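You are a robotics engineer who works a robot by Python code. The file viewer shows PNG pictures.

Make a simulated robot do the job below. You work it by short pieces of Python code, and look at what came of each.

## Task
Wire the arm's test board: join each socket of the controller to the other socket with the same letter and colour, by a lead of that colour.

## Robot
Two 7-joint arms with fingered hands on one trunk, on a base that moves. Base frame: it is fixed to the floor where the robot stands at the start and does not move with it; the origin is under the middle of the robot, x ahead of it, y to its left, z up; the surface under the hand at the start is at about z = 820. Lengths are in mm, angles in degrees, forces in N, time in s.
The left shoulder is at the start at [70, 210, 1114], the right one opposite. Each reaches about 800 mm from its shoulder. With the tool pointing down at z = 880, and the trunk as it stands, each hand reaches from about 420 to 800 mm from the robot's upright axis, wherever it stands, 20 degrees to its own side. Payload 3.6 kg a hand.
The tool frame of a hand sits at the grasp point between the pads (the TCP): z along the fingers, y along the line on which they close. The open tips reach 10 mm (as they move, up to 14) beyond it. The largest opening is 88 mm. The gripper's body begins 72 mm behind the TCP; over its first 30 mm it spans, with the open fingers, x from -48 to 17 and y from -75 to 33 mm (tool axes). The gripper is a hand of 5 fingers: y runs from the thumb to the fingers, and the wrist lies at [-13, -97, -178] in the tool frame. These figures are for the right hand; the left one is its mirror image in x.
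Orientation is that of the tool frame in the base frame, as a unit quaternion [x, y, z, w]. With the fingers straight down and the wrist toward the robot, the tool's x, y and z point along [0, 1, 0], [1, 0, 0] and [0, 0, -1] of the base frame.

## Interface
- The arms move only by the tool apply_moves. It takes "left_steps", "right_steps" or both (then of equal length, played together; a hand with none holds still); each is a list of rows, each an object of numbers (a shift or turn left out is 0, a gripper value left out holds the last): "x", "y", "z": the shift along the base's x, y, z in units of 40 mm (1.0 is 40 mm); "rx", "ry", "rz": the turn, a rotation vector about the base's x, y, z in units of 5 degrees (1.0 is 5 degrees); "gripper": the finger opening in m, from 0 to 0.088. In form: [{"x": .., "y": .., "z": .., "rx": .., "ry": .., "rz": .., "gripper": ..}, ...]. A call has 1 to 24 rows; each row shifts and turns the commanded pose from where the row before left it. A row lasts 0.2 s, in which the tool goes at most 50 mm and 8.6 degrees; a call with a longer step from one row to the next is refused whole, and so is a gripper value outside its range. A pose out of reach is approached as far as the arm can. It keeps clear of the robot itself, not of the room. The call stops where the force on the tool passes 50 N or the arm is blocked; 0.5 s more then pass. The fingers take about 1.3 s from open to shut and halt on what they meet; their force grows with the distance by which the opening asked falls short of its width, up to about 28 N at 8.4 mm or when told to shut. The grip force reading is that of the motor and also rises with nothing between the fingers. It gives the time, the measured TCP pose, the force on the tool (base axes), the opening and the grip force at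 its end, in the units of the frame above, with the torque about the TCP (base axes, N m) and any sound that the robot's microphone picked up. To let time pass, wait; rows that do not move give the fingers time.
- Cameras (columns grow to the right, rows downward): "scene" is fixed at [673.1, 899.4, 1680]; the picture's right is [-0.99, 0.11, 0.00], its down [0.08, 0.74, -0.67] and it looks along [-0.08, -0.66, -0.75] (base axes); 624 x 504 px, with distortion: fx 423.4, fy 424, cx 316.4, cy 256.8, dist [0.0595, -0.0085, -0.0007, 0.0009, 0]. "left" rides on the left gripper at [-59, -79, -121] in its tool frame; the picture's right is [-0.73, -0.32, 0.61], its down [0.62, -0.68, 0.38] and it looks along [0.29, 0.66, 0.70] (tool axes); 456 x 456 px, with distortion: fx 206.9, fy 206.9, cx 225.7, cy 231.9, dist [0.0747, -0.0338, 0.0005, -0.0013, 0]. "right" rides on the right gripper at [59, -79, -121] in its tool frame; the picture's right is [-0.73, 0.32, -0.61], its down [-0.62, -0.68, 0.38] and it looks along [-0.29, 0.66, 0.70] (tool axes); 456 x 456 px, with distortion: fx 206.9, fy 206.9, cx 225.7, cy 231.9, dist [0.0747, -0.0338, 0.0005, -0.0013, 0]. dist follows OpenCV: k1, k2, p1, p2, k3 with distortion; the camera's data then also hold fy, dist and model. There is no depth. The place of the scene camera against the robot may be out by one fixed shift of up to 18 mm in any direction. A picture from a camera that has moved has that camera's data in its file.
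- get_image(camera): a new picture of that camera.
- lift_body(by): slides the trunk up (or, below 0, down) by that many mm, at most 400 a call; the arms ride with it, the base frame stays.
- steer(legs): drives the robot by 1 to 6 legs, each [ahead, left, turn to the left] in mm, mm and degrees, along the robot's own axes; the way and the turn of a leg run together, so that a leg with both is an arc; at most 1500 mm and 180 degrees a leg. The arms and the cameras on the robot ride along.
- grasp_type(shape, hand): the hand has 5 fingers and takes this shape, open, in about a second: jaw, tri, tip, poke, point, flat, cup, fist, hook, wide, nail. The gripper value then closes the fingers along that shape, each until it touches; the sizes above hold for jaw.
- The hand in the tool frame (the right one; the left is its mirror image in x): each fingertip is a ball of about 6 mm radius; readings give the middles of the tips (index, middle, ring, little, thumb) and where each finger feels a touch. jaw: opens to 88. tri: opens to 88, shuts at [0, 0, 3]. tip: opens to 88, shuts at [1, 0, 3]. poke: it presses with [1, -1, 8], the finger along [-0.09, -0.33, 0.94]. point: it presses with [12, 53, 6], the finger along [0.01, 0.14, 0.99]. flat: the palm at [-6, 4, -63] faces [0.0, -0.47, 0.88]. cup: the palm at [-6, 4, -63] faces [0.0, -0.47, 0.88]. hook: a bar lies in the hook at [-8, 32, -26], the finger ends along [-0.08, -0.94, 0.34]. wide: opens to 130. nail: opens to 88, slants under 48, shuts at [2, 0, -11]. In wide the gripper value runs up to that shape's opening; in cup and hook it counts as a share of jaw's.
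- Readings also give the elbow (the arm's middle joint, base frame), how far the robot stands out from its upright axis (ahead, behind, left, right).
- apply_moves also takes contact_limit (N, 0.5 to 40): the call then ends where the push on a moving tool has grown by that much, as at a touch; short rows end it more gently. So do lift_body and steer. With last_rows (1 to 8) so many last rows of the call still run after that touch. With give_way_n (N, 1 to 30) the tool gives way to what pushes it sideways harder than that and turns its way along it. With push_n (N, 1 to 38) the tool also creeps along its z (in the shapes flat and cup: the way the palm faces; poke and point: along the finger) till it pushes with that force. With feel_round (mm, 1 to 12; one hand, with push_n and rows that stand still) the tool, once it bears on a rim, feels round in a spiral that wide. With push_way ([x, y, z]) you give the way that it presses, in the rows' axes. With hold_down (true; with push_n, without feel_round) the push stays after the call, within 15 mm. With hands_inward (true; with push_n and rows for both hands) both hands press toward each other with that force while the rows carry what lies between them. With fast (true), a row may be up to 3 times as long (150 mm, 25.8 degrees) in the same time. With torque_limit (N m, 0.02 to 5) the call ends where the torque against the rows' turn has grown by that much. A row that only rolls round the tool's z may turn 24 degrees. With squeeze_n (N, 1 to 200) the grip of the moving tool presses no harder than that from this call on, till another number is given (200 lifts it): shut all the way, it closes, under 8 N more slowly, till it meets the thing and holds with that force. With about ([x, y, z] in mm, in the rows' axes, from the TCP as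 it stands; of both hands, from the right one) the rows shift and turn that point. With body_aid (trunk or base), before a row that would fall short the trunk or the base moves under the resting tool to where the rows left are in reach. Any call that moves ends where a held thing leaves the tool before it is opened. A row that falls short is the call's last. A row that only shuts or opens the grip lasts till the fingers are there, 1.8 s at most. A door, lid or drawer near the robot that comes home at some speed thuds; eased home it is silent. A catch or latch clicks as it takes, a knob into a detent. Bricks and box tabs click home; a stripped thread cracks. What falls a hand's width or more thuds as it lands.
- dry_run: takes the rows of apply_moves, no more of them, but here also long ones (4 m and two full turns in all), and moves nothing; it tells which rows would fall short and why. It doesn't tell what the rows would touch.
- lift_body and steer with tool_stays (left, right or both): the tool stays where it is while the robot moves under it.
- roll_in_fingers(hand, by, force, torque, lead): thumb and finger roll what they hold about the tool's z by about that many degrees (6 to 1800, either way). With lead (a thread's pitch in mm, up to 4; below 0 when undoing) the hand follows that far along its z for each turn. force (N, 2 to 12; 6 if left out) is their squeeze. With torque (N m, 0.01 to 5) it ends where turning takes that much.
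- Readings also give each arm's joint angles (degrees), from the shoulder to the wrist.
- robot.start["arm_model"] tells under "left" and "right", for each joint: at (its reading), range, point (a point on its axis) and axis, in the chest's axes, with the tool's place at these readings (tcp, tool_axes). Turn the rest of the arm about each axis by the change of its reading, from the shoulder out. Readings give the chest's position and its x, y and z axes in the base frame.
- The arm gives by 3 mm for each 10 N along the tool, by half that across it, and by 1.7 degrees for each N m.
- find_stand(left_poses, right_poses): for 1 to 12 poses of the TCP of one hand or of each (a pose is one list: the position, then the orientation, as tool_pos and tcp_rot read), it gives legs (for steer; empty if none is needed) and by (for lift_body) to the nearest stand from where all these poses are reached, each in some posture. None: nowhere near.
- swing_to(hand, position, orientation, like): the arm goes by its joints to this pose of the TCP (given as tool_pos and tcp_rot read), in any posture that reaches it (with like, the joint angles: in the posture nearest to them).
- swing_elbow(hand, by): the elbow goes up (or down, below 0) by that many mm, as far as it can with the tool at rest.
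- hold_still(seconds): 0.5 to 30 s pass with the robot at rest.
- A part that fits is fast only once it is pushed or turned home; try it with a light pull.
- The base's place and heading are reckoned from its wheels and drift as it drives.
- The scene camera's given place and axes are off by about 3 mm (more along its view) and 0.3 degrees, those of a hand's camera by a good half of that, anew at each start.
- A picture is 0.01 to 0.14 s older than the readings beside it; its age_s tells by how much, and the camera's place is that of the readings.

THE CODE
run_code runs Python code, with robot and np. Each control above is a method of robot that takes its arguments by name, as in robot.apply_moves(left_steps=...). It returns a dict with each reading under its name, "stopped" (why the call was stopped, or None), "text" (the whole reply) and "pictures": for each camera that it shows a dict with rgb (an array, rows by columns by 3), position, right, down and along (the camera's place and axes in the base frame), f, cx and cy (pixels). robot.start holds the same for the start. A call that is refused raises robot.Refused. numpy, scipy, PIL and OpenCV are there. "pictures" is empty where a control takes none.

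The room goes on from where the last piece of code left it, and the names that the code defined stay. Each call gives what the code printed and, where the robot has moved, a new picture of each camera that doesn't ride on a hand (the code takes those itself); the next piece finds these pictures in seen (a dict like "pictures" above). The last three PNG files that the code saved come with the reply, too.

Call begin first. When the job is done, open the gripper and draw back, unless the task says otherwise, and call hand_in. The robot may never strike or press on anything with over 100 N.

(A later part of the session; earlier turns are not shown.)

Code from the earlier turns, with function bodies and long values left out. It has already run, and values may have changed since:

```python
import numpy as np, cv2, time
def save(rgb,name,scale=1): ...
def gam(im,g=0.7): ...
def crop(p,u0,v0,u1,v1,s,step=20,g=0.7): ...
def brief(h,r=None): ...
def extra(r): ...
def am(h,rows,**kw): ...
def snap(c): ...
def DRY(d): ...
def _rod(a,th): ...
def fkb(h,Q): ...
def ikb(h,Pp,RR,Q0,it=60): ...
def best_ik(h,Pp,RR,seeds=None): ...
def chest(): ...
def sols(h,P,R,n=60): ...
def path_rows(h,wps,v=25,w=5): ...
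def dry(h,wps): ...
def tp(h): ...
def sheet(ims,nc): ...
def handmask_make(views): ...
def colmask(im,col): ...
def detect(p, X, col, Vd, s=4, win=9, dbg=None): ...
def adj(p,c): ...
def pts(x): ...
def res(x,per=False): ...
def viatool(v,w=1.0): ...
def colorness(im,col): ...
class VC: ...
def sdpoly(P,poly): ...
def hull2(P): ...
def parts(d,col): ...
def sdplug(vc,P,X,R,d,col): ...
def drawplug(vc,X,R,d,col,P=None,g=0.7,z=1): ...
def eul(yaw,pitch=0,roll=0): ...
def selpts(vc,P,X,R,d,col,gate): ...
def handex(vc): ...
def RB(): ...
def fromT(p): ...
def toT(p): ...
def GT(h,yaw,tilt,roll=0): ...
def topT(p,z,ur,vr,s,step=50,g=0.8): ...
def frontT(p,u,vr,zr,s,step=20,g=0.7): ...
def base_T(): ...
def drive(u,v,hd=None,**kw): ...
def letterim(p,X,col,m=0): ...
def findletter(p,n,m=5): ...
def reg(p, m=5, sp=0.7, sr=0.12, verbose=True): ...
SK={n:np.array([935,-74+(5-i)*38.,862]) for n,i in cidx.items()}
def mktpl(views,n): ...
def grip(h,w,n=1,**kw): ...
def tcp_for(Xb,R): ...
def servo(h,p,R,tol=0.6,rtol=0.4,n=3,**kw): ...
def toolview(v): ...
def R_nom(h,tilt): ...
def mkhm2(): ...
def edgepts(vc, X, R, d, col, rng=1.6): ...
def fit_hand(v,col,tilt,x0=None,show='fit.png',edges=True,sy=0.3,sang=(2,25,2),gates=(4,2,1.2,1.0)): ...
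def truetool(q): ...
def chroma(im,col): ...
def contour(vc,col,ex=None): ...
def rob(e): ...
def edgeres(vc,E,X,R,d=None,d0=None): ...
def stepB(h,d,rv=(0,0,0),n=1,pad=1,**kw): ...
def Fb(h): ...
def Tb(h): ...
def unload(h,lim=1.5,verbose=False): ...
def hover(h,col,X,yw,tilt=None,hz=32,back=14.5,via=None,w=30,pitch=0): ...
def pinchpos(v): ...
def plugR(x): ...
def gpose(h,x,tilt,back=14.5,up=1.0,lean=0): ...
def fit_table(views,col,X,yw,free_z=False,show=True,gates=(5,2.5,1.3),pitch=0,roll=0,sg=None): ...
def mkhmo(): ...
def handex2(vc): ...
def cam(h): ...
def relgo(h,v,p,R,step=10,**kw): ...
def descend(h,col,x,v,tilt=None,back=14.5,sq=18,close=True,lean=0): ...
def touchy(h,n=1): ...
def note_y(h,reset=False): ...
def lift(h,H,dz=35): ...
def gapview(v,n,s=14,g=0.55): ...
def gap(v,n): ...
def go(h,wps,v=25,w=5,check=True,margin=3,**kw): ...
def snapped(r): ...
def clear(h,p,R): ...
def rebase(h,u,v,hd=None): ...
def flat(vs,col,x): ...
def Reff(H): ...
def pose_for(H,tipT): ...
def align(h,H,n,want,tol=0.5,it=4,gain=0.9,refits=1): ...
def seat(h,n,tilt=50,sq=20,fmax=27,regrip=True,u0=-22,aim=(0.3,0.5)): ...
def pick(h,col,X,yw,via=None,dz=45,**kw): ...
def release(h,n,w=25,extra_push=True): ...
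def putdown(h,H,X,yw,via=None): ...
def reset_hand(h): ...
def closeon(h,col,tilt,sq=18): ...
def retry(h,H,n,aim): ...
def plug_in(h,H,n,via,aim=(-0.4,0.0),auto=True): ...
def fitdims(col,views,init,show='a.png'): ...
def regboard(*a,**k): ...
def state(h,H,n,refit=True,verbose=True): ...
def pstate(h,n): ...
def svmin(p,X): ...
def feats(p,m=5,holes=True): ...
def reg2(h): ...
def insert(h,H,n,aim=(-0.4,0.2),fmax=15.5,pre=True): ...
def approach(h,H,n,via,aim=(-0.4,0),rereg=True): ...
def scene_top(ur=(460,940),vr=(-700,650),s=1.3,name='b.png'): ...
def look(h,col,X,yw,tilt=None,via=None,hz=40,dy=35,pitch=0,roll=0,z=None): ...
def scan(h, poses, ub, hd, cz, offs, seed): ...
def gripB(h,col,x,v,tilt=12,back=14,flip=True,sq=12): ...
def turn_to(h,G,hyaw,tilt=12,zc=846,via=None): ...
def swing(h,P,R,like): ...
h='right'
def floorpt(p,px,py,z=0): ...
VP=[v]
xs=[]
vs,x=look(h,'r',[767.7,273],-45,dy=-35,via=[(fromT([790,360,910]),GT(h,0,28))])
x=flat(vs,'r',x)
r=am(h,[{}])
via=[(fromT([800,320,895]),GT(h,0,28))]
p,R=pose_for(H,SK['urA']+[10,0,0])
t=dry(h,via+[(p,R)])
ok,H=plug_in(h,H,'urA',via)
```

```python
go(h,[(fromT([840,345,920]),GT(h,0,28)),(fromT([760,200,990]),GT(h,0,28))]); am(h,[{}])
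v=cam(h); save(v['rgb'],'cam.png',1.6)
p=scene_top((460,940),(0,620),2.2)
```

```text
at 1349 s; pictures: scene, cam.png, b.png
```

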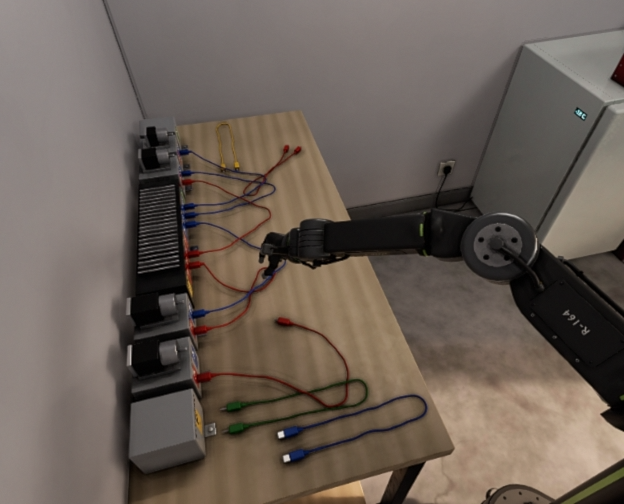

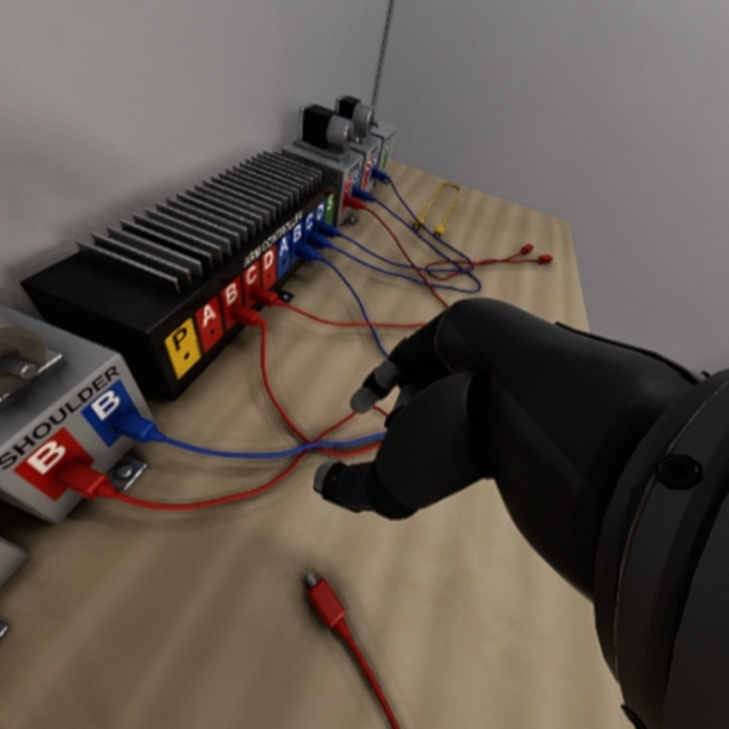

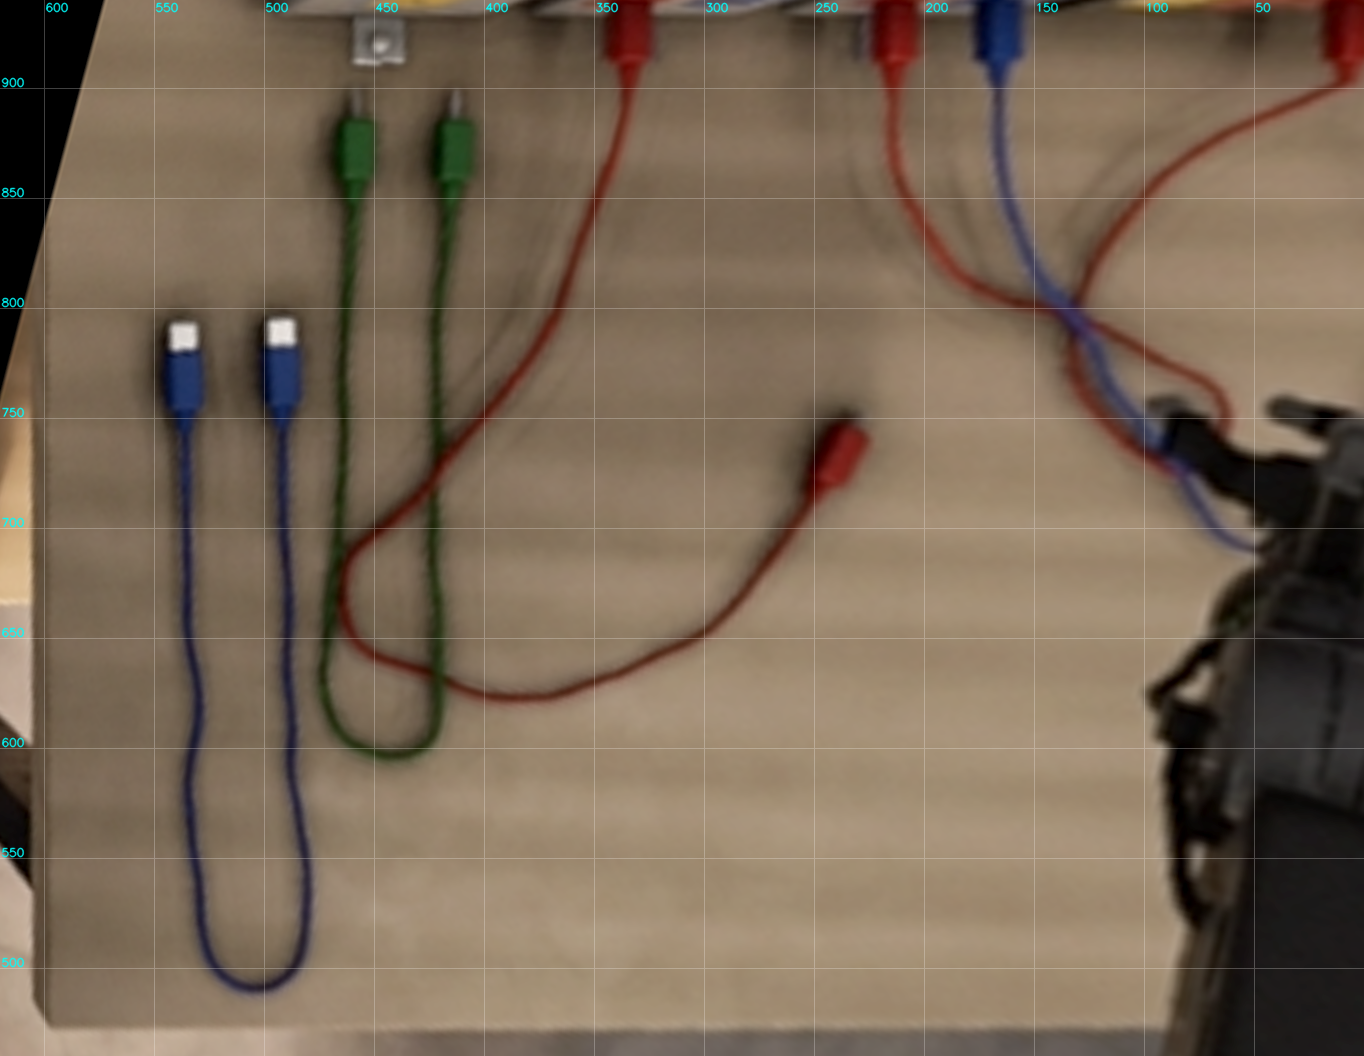

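```python
go(h,[(fromT([770,420,990]),GT(h,10,28))])
va=rebase(h,158,600,45)
print(tp(h))
vs,x=look(h,'r',[747,229],-28,dy=-35,via=[(fromT([740,220,930]),GT(h,-10,28))])
print(x, brief(h))
```

```text
base [159.9 593.4  45.4] None []
board shift [ 1.5  -7.59  0.08] n [4] rms 0.06 view corr [[0.1, -0.4, -0.5]]
[770.4 173.7 988.7]
plug [746.8 234.6 827.3 -30.1   0.    0. ] n [165] res 0.17
plug [746.6 234.7 827.5 -30.5   1.4   0. ] n [153, 149] res 0.22
[746.62 234.75 827.45 -30.48   1.43   0.01] right pos [665.1, 352.7, 868.9] F [0.33, -0.41, 0.61] w 29.2 gf 0.0 q [37, 113, -87, 116, -122, 78, 14]
at 1363 s; pictures: scene, cam.png, tab.png
```

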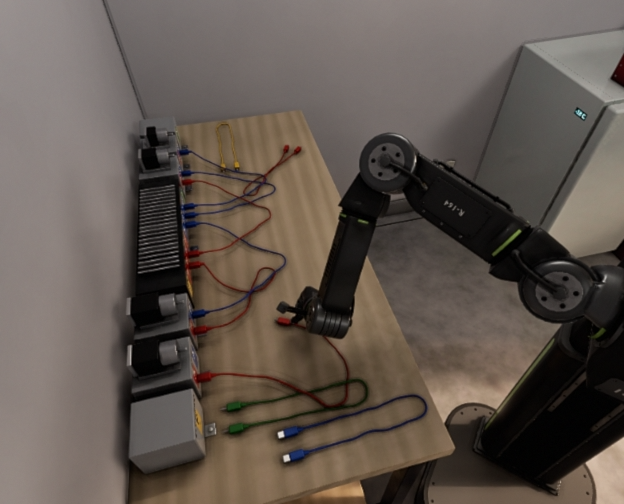

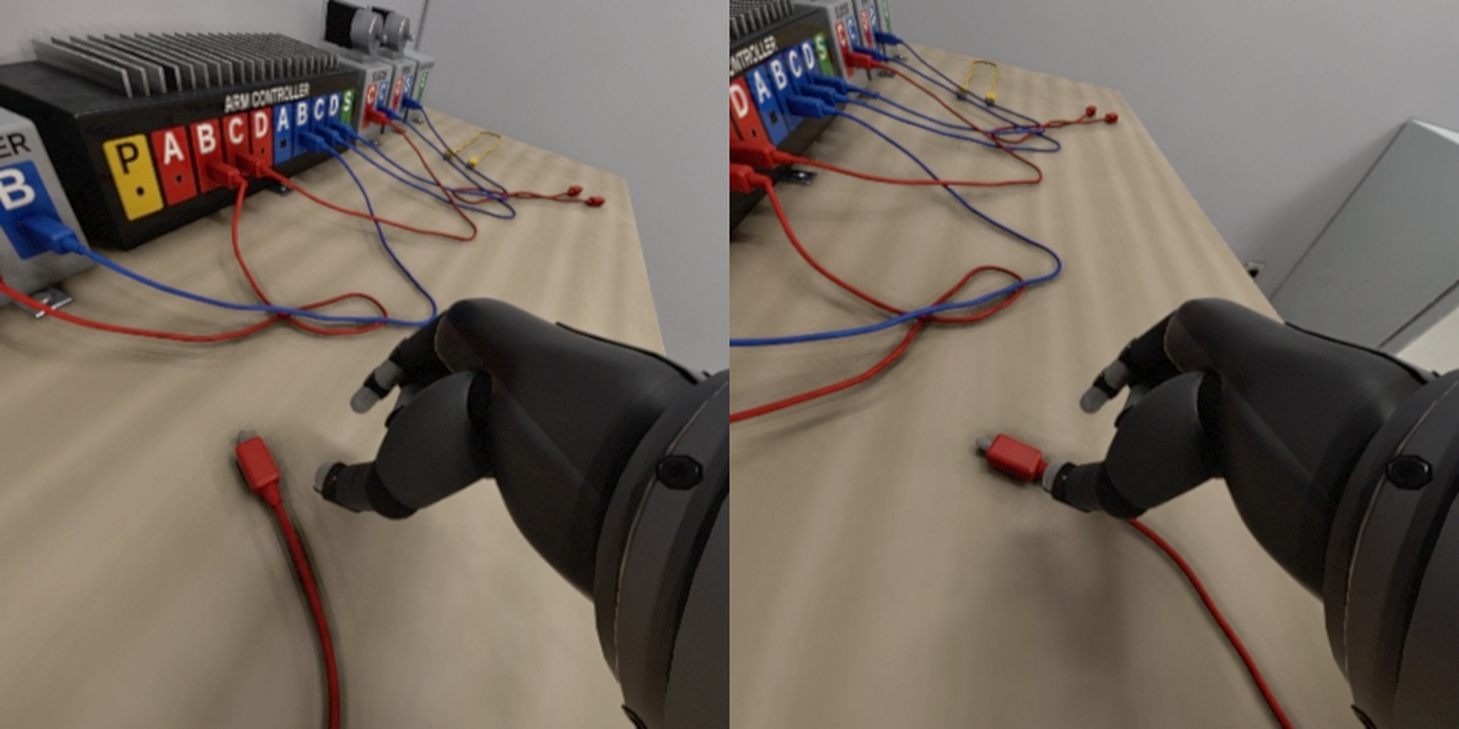

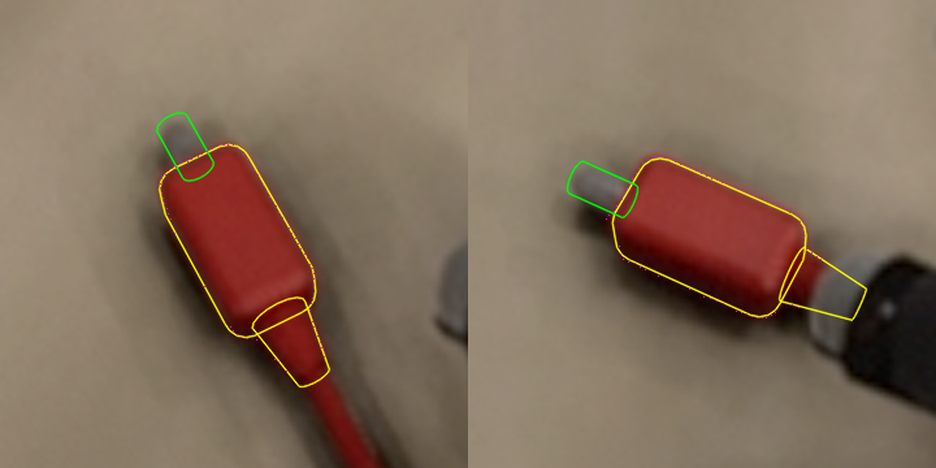

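```python
x=flat(vs,'r',x)
H=descend(h,'r',x,vs[1])
H=lift(h,H,45)
print(brief(h))
r=am(h,[{}]); assert r['right_finger_force']>14
via=[(fromT([760,170,900]),GT(h,-15,28)),(fromT([815,80,900]),GT(h,15,28))]
p,R=pose_for(H,SK['crA']+[10,0,0]); t=dry(h,via+[(p,R)]); print(t); assert 'every row' in t
ok,H=plug_in(h,H,'crA',via)
print(ok)
```

```text
plug [746.8 234.7 827.5 -30.1   0.    0. ] n [155] res 0.17
plug [746.4 235.  827.5 -29.3   0.1   0. ] n [108] res 0.21
down [732.1 242.8 831.2] err [0.1 0.  0.4] [-1.2  0.1 -0.3] w 29.2
right pos [692.0, 348.0, 831.1] F [-0.19, -0.05, -0.03] w 10.2 gf 18.3 q [26, 106, -81, 105, -120, 71, 15] ['right_touch: [[1.2, 8.3, 3.2], -, -, -, [-0.2, -6.7, 1.7]]']
in hand [-15.2   0.7   2.5   1.3   0.    0.4] tip(tool) [20.63  0.17 16.8 ] n 65 0 res 0.27
[731.9 242.6 875.7] [-0.4  0.1  0.1] gf 17.5 ['right_touch: [[0.7, 7.5, 2.4], -, -, -, [0.6, -6.7, 1.4]]']
in hand [-15.1   0.5   2.4   1.5  -0.9   0.4] tip(tool) [20.78 -0.13 16.36] n 68 0 res 0.20
right pos [692.0, 347.8, 875.7] F [-0.4, 0.0, 0.1] w 10.2 gf 17.5 q [21, 114, -74, 110, -115, 72, 12]
every row is in reach
['right_touch: [[1.5, 7.9, 3.6], -, -, -, [0.1, -7.0, 2.4]]']
['right_touch: [[1.0, 7.2, 3.6], -, -, -, [1.2, -7.2, 2.2]]']
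right pos [864.5, 207.7, 866.4] F [0.01, 0.03, -0.12] w 9.0 gf 18.9 q [-15, 100, -65, 53, -84, 20, -49]
board shift [-1.03  0.53  0.01] n [10, 7] rms 0.10 view corr [[-0.9, -0.0, 0.1], [0.8, -0.2, 0.3]]
in hand [-15.7   0.6   2.4  -3.   -4.3   0.8] tip(tool) [22.1   1.9  15.29] n 74 0 res 0.26
tip-socket [-25.9   -2.4    1.18] ypr [-2.6 -3.8  0.9] F [ 0.   0.  -0.1]
tip-socket [-14.46  -0.9    0.8 ] ypr [-2.7 -1.6  0.7] F [-0.3  0.7  0. ]
in hand [-16.6   0.3   2.5  -1.3  -4.9   1. ] tip(tool) [23.04  0.84 15.55] n 78 0 res 0.37
tip-socket [-4.46  1.68  0.53] ypr [-1.  -2.2  1. ] F [ 0.5  0.3 -0.2]
tip-socket [-3.51 -0.38  0.26] ypr [-1.  -2.2  1. ] F [-0.2 -0.3  0.6]
  tip [-3.1 -1.  -0.2] F [-0.   0.2 -0.1] x (0.8, 1.3)  
  tip [-0.5  0.8  0. ] F [ 0.1  0.4 -0.1] x (-0.1, -0.7)  
  tip [ 2.2 -0.1 -0.3] F [ 0.  -0.1 -0.1] x (0.4, 0.3)  
  tip [ 2.  -1.2 -0.3] F [-0.9 -0.7 -0.6] x (0.9, 0.5)  
  tip [ 3.4 -1.8 -0.1] F [-1.6 -0.7  0.1] x (1.1, 0.0)  
  tip [ 5.4 -1.5 -0.3] F [-3.8 -0.6 -0.2] x (0.8, -0.1)  
  tip [ 5.6 -1.   1.1] F [-5.5 -1.3 -0.3] x (1.3, -0.7)  
  tip [ 6.7 -1.1  0.5] F [-8.1 -1.7 -0.1] x (1.4, -0.2)  
  tip [ 8.4 -0.9  1.8] F [-9.6 -2.2  0.3] x (1.1, -0.4)  
  tip [ 9.4 -1.   1.4] F [-12.9  -0.9  -0.3] x (-0.4, -1.4)  
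  tip [13.3 -1.8  0.4] F [-12.   -0.7  -1.2] x (0.3, -1.2) SNAP 

final push [-15.2   0.8  -1.6]
released; gap -0.9 []
True
at 1419 s; pictures: scene, fit.png, ins.png, rel.png
```

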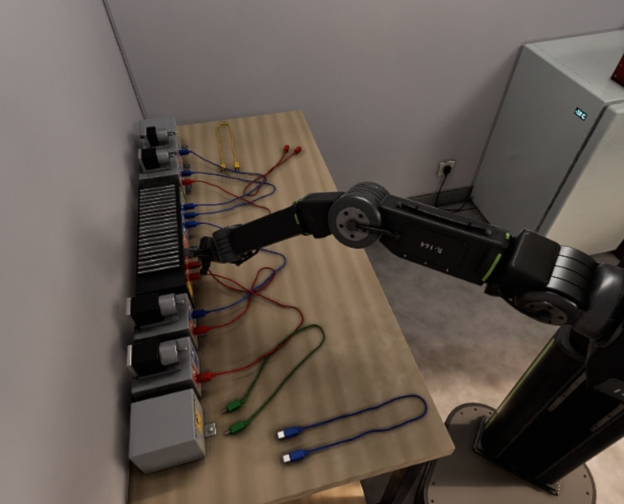

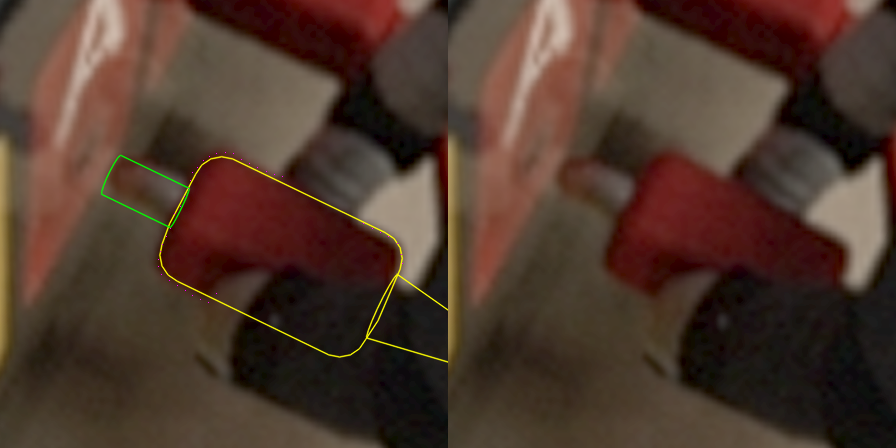

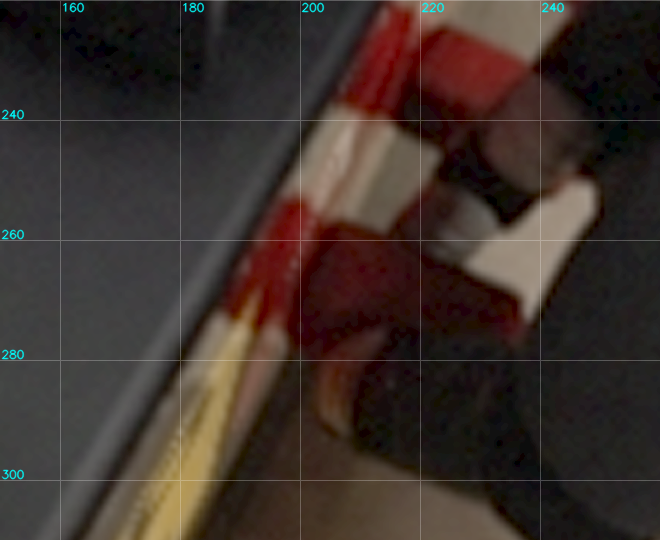

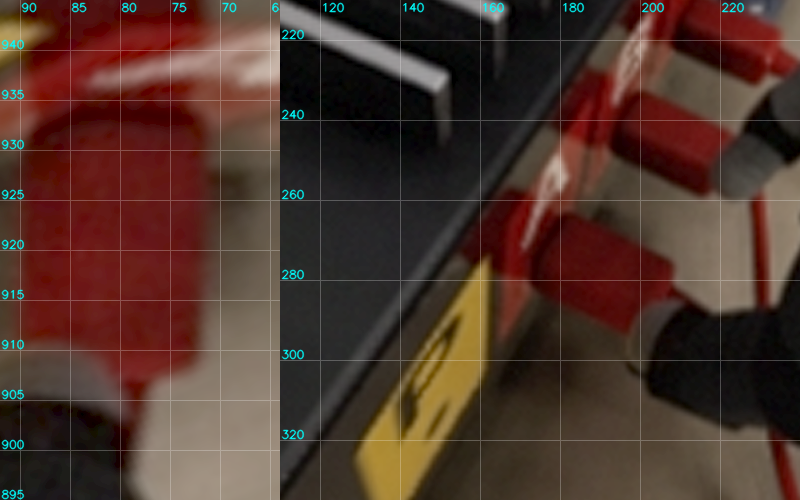

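```python
go(h,[(fromT([850,80,925]),GT(h,0,28)),(fromT([740,120,980]),GT(h,0,28))]); am(h,[{}])
p=scene_top((460,940),(0,620),2.2)
va=rebase(h,160,860,45); print(tp(h))
go(h,[(fromT([720,340,930]),GT(h,0,28))]); am(h,[{}])
v=cam(h); save(gam(v['rgb'],0.8),'cam.png',1.8)
save(topT(v,825,(620,920),(180,480),3,20),'a.png')
```

```text
base [156.1 855.5  45.4] None []
board shift [2.19 5.51 0.01] n [3] rms 0.07 view corr [[-0.0, 0.1, 0.1]]
[738.3 373.3 977.3]
at 1431 s; pictures: scene, b.png, cam.png, a.png
```

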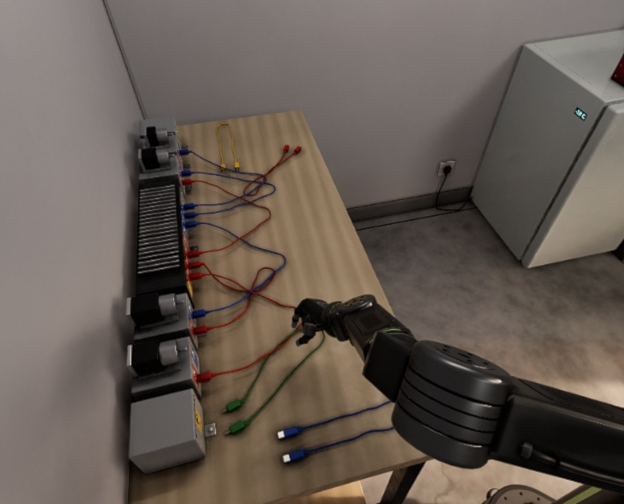

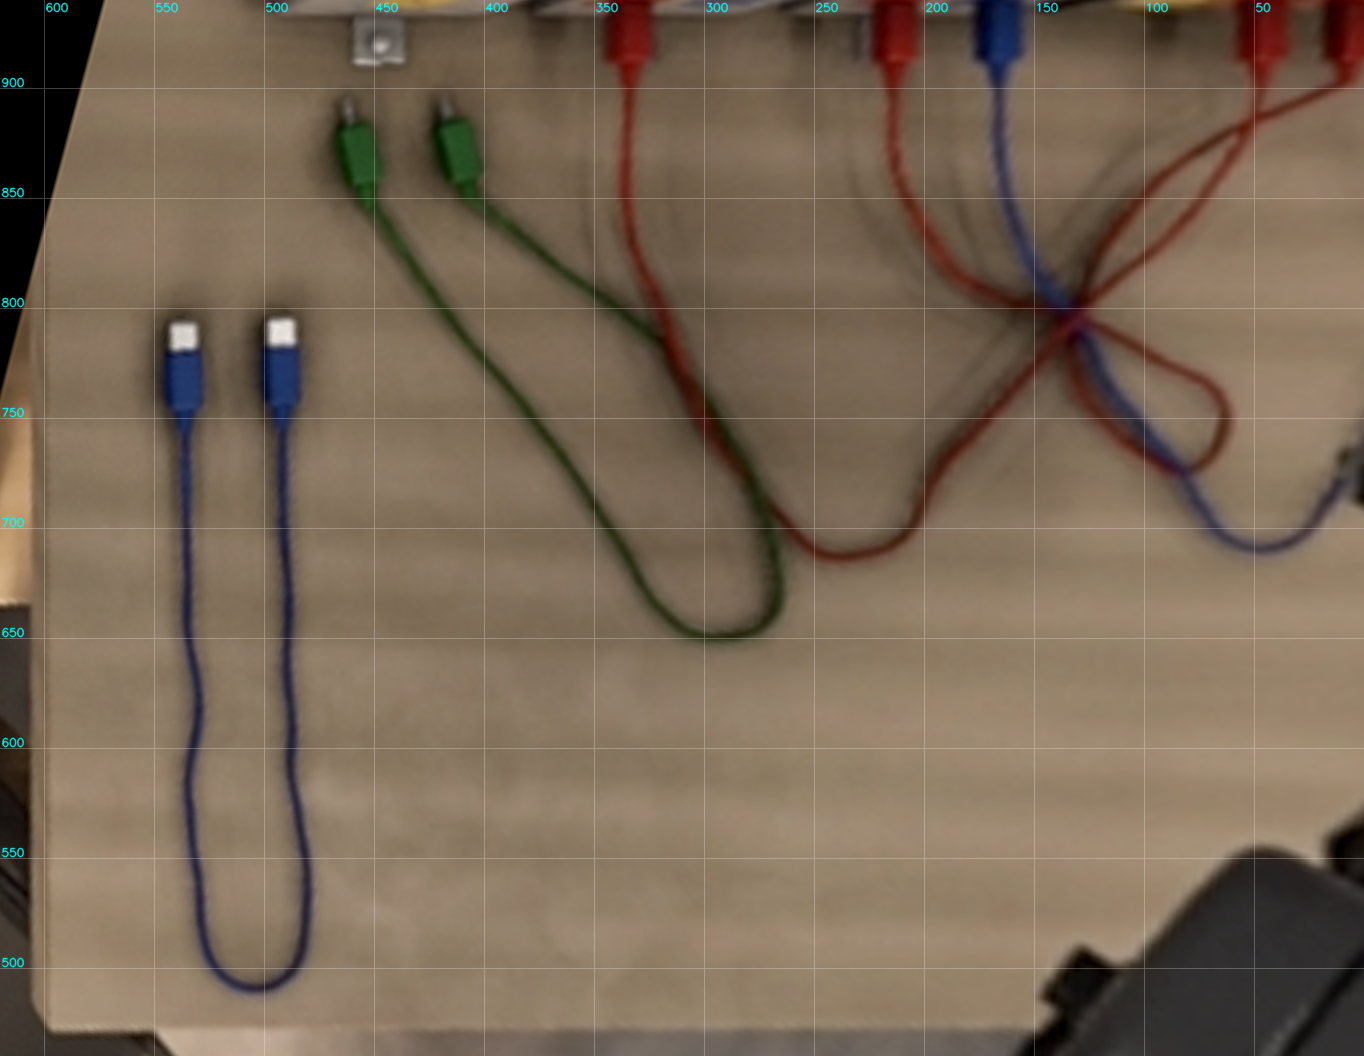

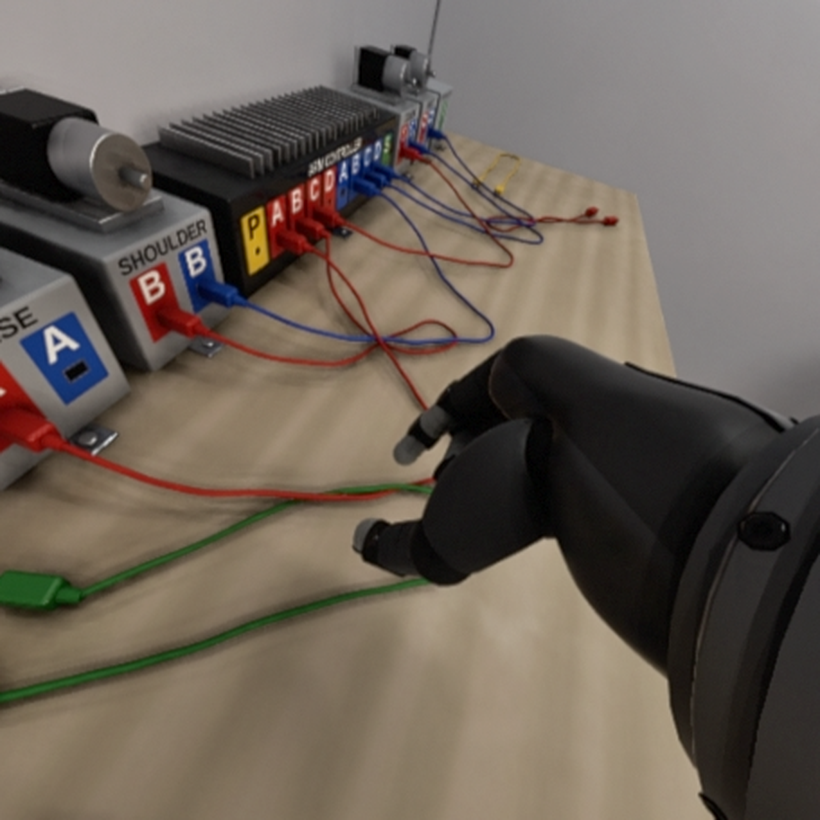

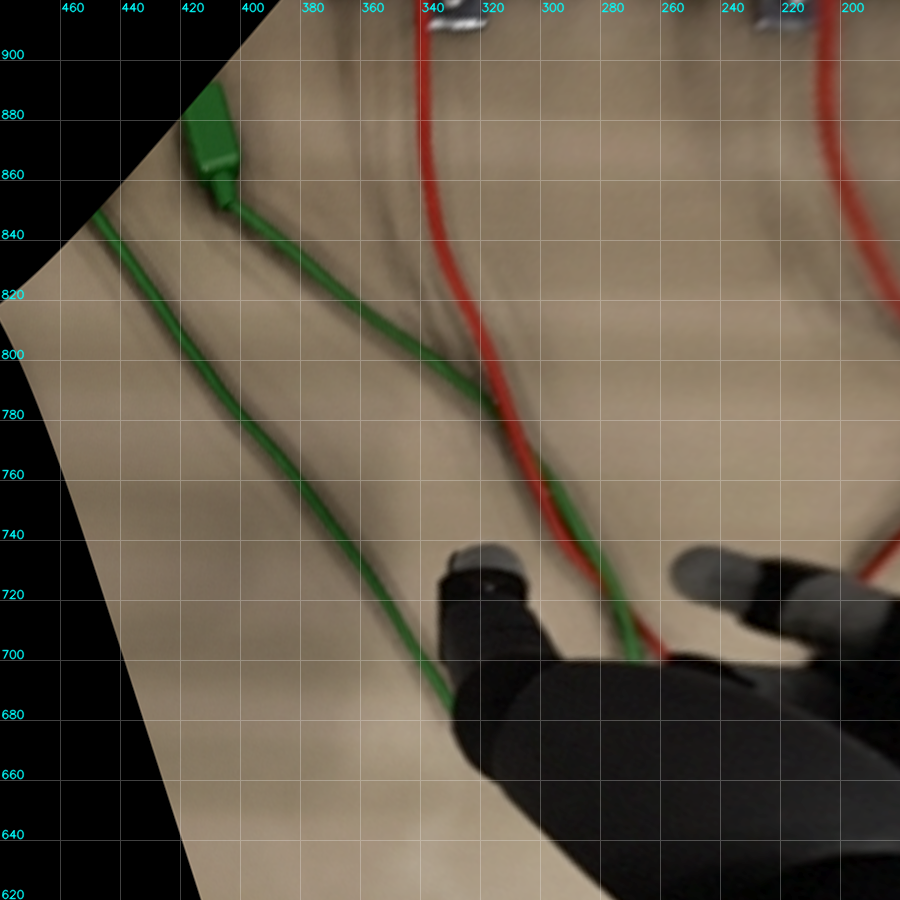

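```python
vs,x=look(h,'g',[887,458],12,dy=35,via=[(fromT([790,420,915]),GT(h,20,28))])
print(x, brief(h)); regboard(vs)
x=fit_table(vs[-1:],'g',[x[0],x[1],827.5],x[3],gates=(5,2,1.2),show=False)
R=GT(h,x[3],28); print(clear(h,tcp_for(fromT(x[:3])+plugR(x)@np.array([-14.5,0,1.6]),R),R).round())
```

```text
plug [885.2 458.5 827.3  12.6   0.    0. ] n [197] res 0.15
plug [885.1 458.  826.7  12.3   0.9  -0.5] n [198, 197] res 0.25
[885.11 458.04 826.73  12.3    0.87  -0.53] right pos [769.4, 573.5, 868.7] F [0.22, -0.15, 0.6] w 29.3 gf 0.1 q [-26, 118, -62, 90, -153, 21, 26]
board shift [ 0.07  1.3  -0.19] n [4, 7] rms 0.08 view corr [[-0.3, 0.5, 0.3], [0.2, 0.1, 0.2]]
plug [885.3 457.4 827.5  12.8   0.    0. ] n [198] res 0.15
[  52.  277.  689.   73.  167.   21. 1207.]
at 1441 s; pictures: scene, cam.png, tab.png
```

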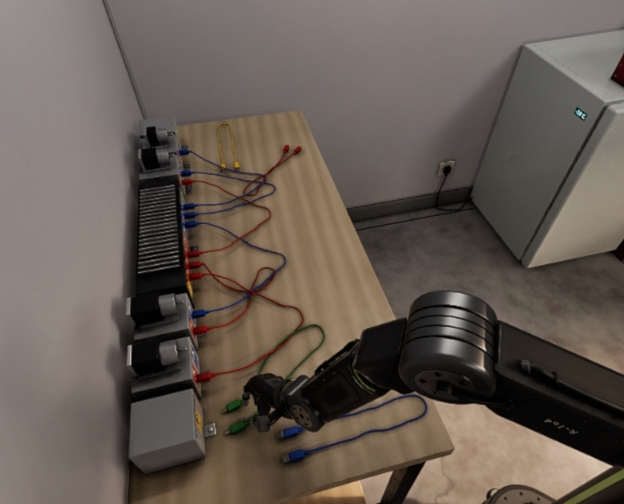

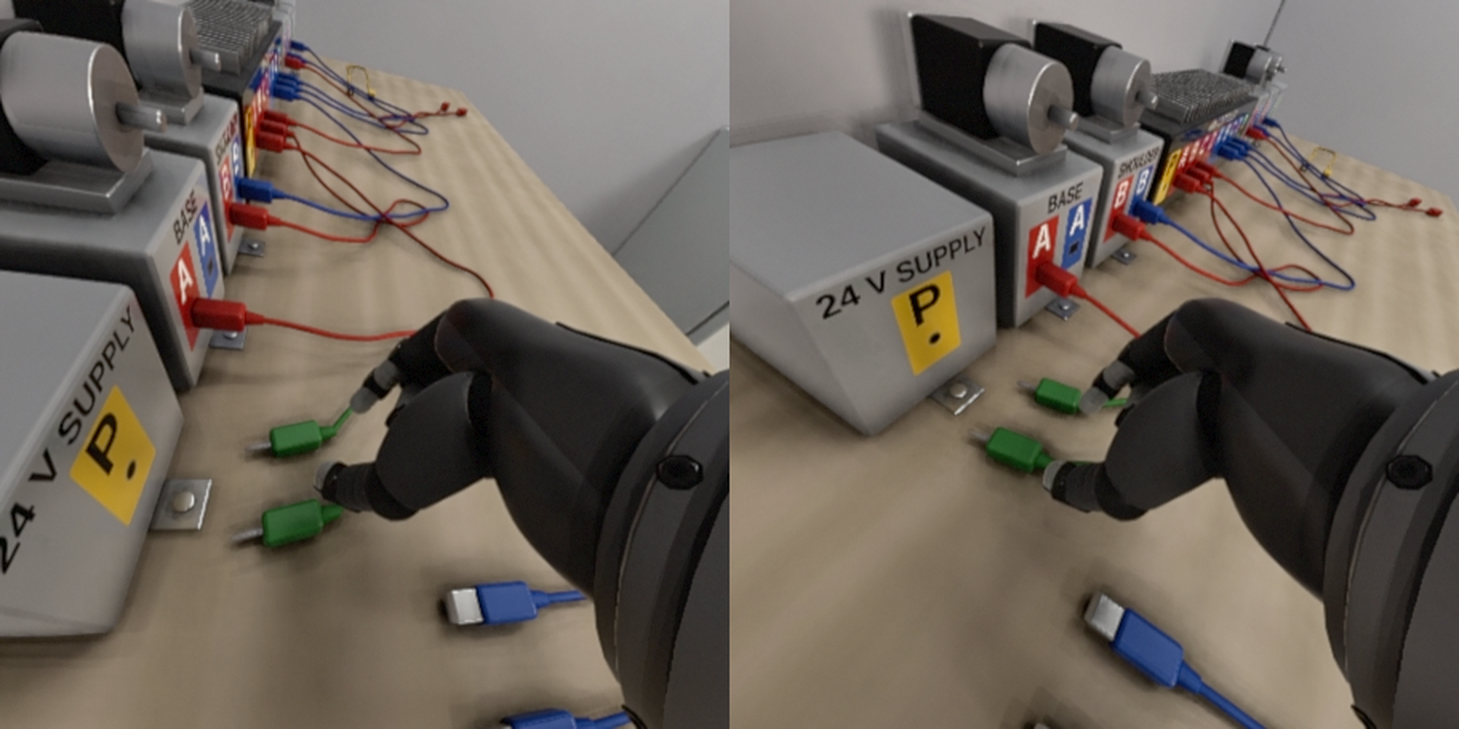

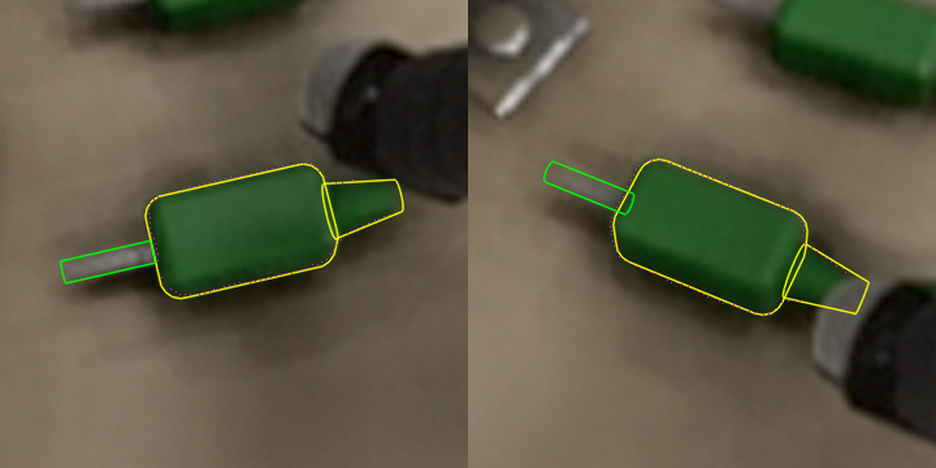

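```python
print(dry(h,[(tcp_for(fromT(x[:3])+plugR(x)@np.array([-14.5,0,1.6]),R),R)]))
H=descend(h,'g',x,vs[1])
H=lift(h,H,45)
print(brief(h))
```

```text
every row is in reach
plug [884.1 457.  827.5  13.    0.    0. ] n [102] res 0.20
down [868.9 453.4 831.3] err [-0.5  0.   0.5] [-0.2 -0.8  0.4] w 29.3
right pos [795.7, 584.3, 832.2] F [-0.13, -0.05, 0.13] w 8.5 gf 17.5 q [-38, 112, -48, 80, -146, 21, 18] ['right_touch: [[1.0, 5.8, 2.4], -, -, -, [-0.5, -8.3, 1.6]]']
in hand [-14.7  -1.5   1.2  -0.2  -0.1   0.2] tip(tool) [24.86 -1.38 17.44] n 77 0 res 0.26
[869.9 454.8 877.4] [-0.3 -0.7 -0.8] gf 18.5 ['right_touch: [[0.8, 5.7, 3.1], -, -, -, [0.7, -8.7, 3.1]]']
in hand [-14.3  -1.5   1.2  -0.6  -0.2   0.1] tip(tool) [24.49 -1.25 17.29] n 56 0 res 0.16
right pos [797.0, 585.4, 877.4] F [-0.2, -0.7, -0.8] w 8.2 gf 18.5 q [-32, 119, -56, 85, -144, 17, 20]
at 1455 s; pictures: scene, pre.png, fit.png
```

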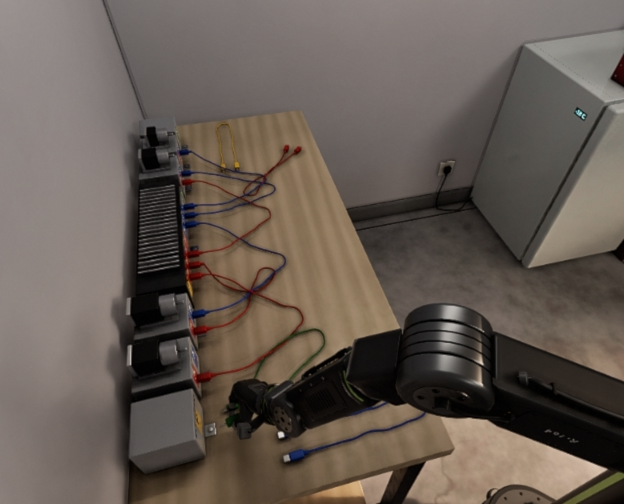

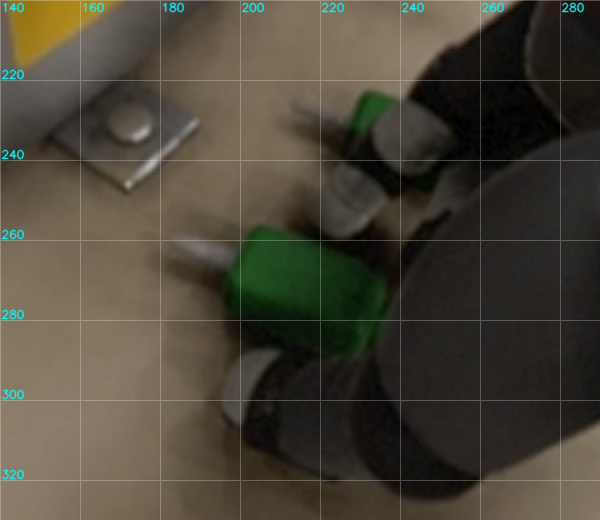

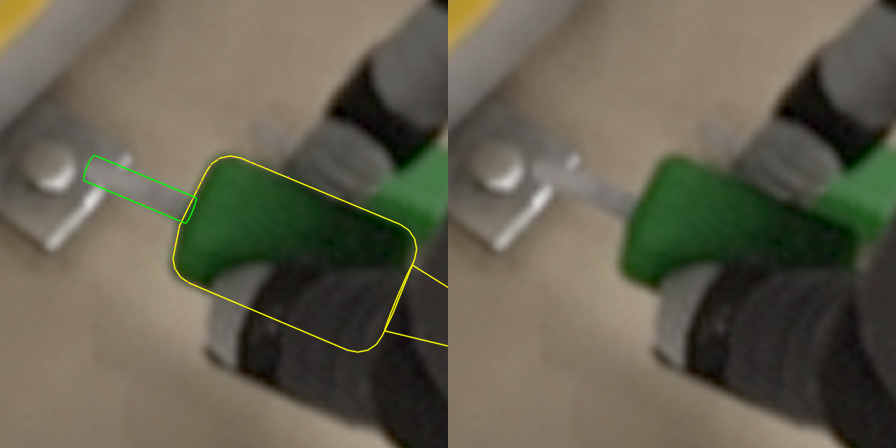

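```python
r=go(h,[(fromT([800,420,920]),GT(h,45,28))],v=18,w=4,contact_limit=3); print(r['stopped'],brief(h))
r=drive(-40,760,45,contact_limit=3); print(tp(h),brief(h))
s1=snap('scene')
r=drive(-100,520,45,contact_limit=3); print(tp(h),brief(h))
s2=snap('scene')
save(np.hstack([crop(s,170,220,450,480,3) for s in (s1,s2)]),'a.png')
```

```text
['right_touch: [[1.0, 6.5, 3.4], -, -, -, [-0.3, -8.2, 2.1]]']
None right pos [732.2, 538.4, 918.4] F [0.2, 0.5, -0.4] w 8.2 gf 17.9 q [49, 126, -106, 90, -165, 3, -27]
base [-39.8 763.3  44.9] None ['right_touch: [[0.8, 7.1, 2.6], -, -, -, [0.7, -8.1, 2.1]]']
[600.6 325.6 918.7] right pos [549.2, 418.6, 918.7] F [-0.3, -0.4, -0.3] w 8.2 gf 18.4 q [49, 126, -106, 90, -165, 3, -27]
base [-101.2  513.6   44.9] None ['right_touch: [[1.1, 6.7, 2.7], -, -, -, [1.2, -7.9, 1.9]]']
[539.9  74.6 919.4] right pos [525.5, 161.4, 919.4] F [0.4, -0.7, -0.2] w 8.2 gf 17.3 q [49, 126, -106, 90, -165, 3, -27]
at 1473 s; pictures: scene, a.png
```

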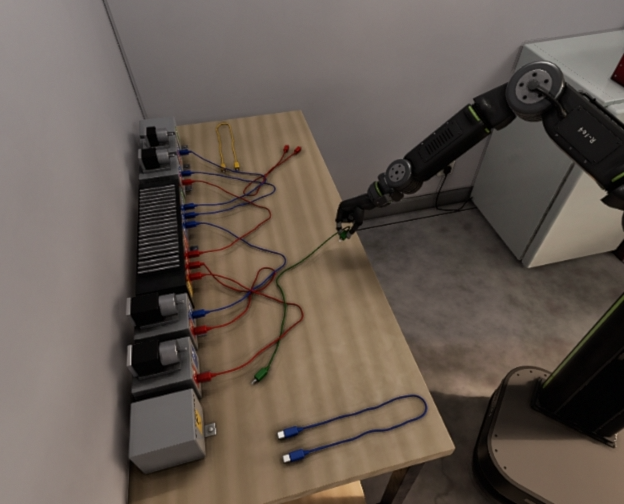

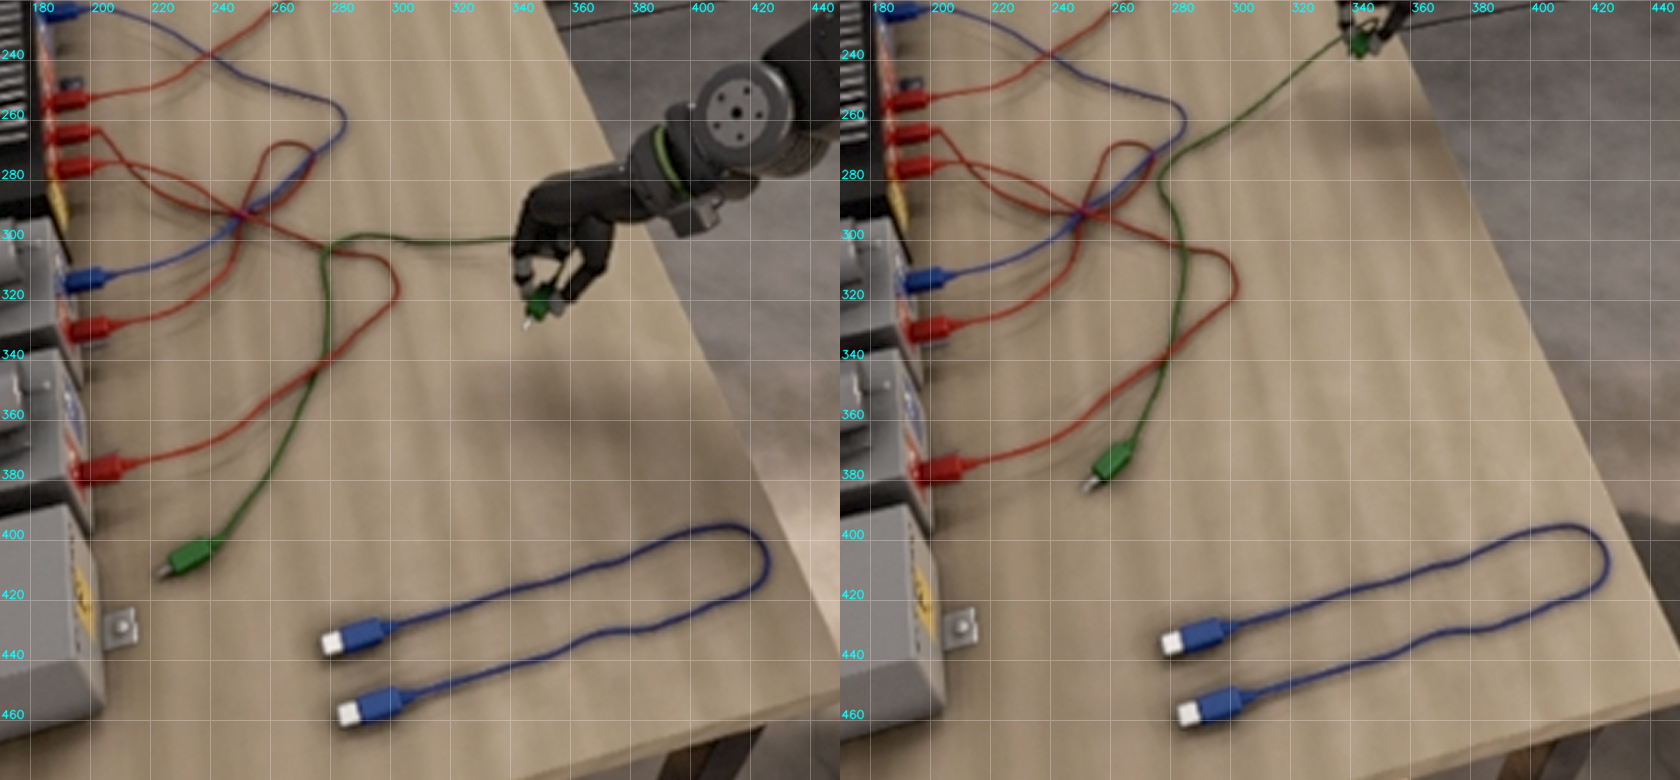

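```python
r=drive(-150,370,45,contact_limit=3); print(tp(h),brief(h))
s1=snap('scene')
r=drive(-150,230,45,contact_limit=3); print(tp(h),brief(h))
s2=snap('scene')
save(np.hstack([crop(s,170,150,400,400,3.5) for s in (s1,s2)]),'a.png')
```

```text
base [-149.4  367.    45.2] None ['right_touch: [[1.8, 6.8, 2.7], -, -, -, [0.4, -7.7, 2.1]]']
[493.4 -70.4 917.2] right pos [500.5, 11.2, 917.2] F [0.4, 0.3, 0.0] w 8.2 gf 18.2 q [49, 126, -106, 90, -165, 3, -27]
base [-146.2  231.7   45.3] None ['right_touch: [[0.4, 6.4, 2.3], -, -, -, [-0.1, -7.7, 2.2]]']
[ 492.7 -205.9  919.2] right pos [519.4, -123.0, 919.2] F [0.3, 0.0, -0.3] w 8.2 gf 18.1 q [49, 126, -106, 90, -165, 3, -27]
at 1483 s; pictures: scene, a.png
```

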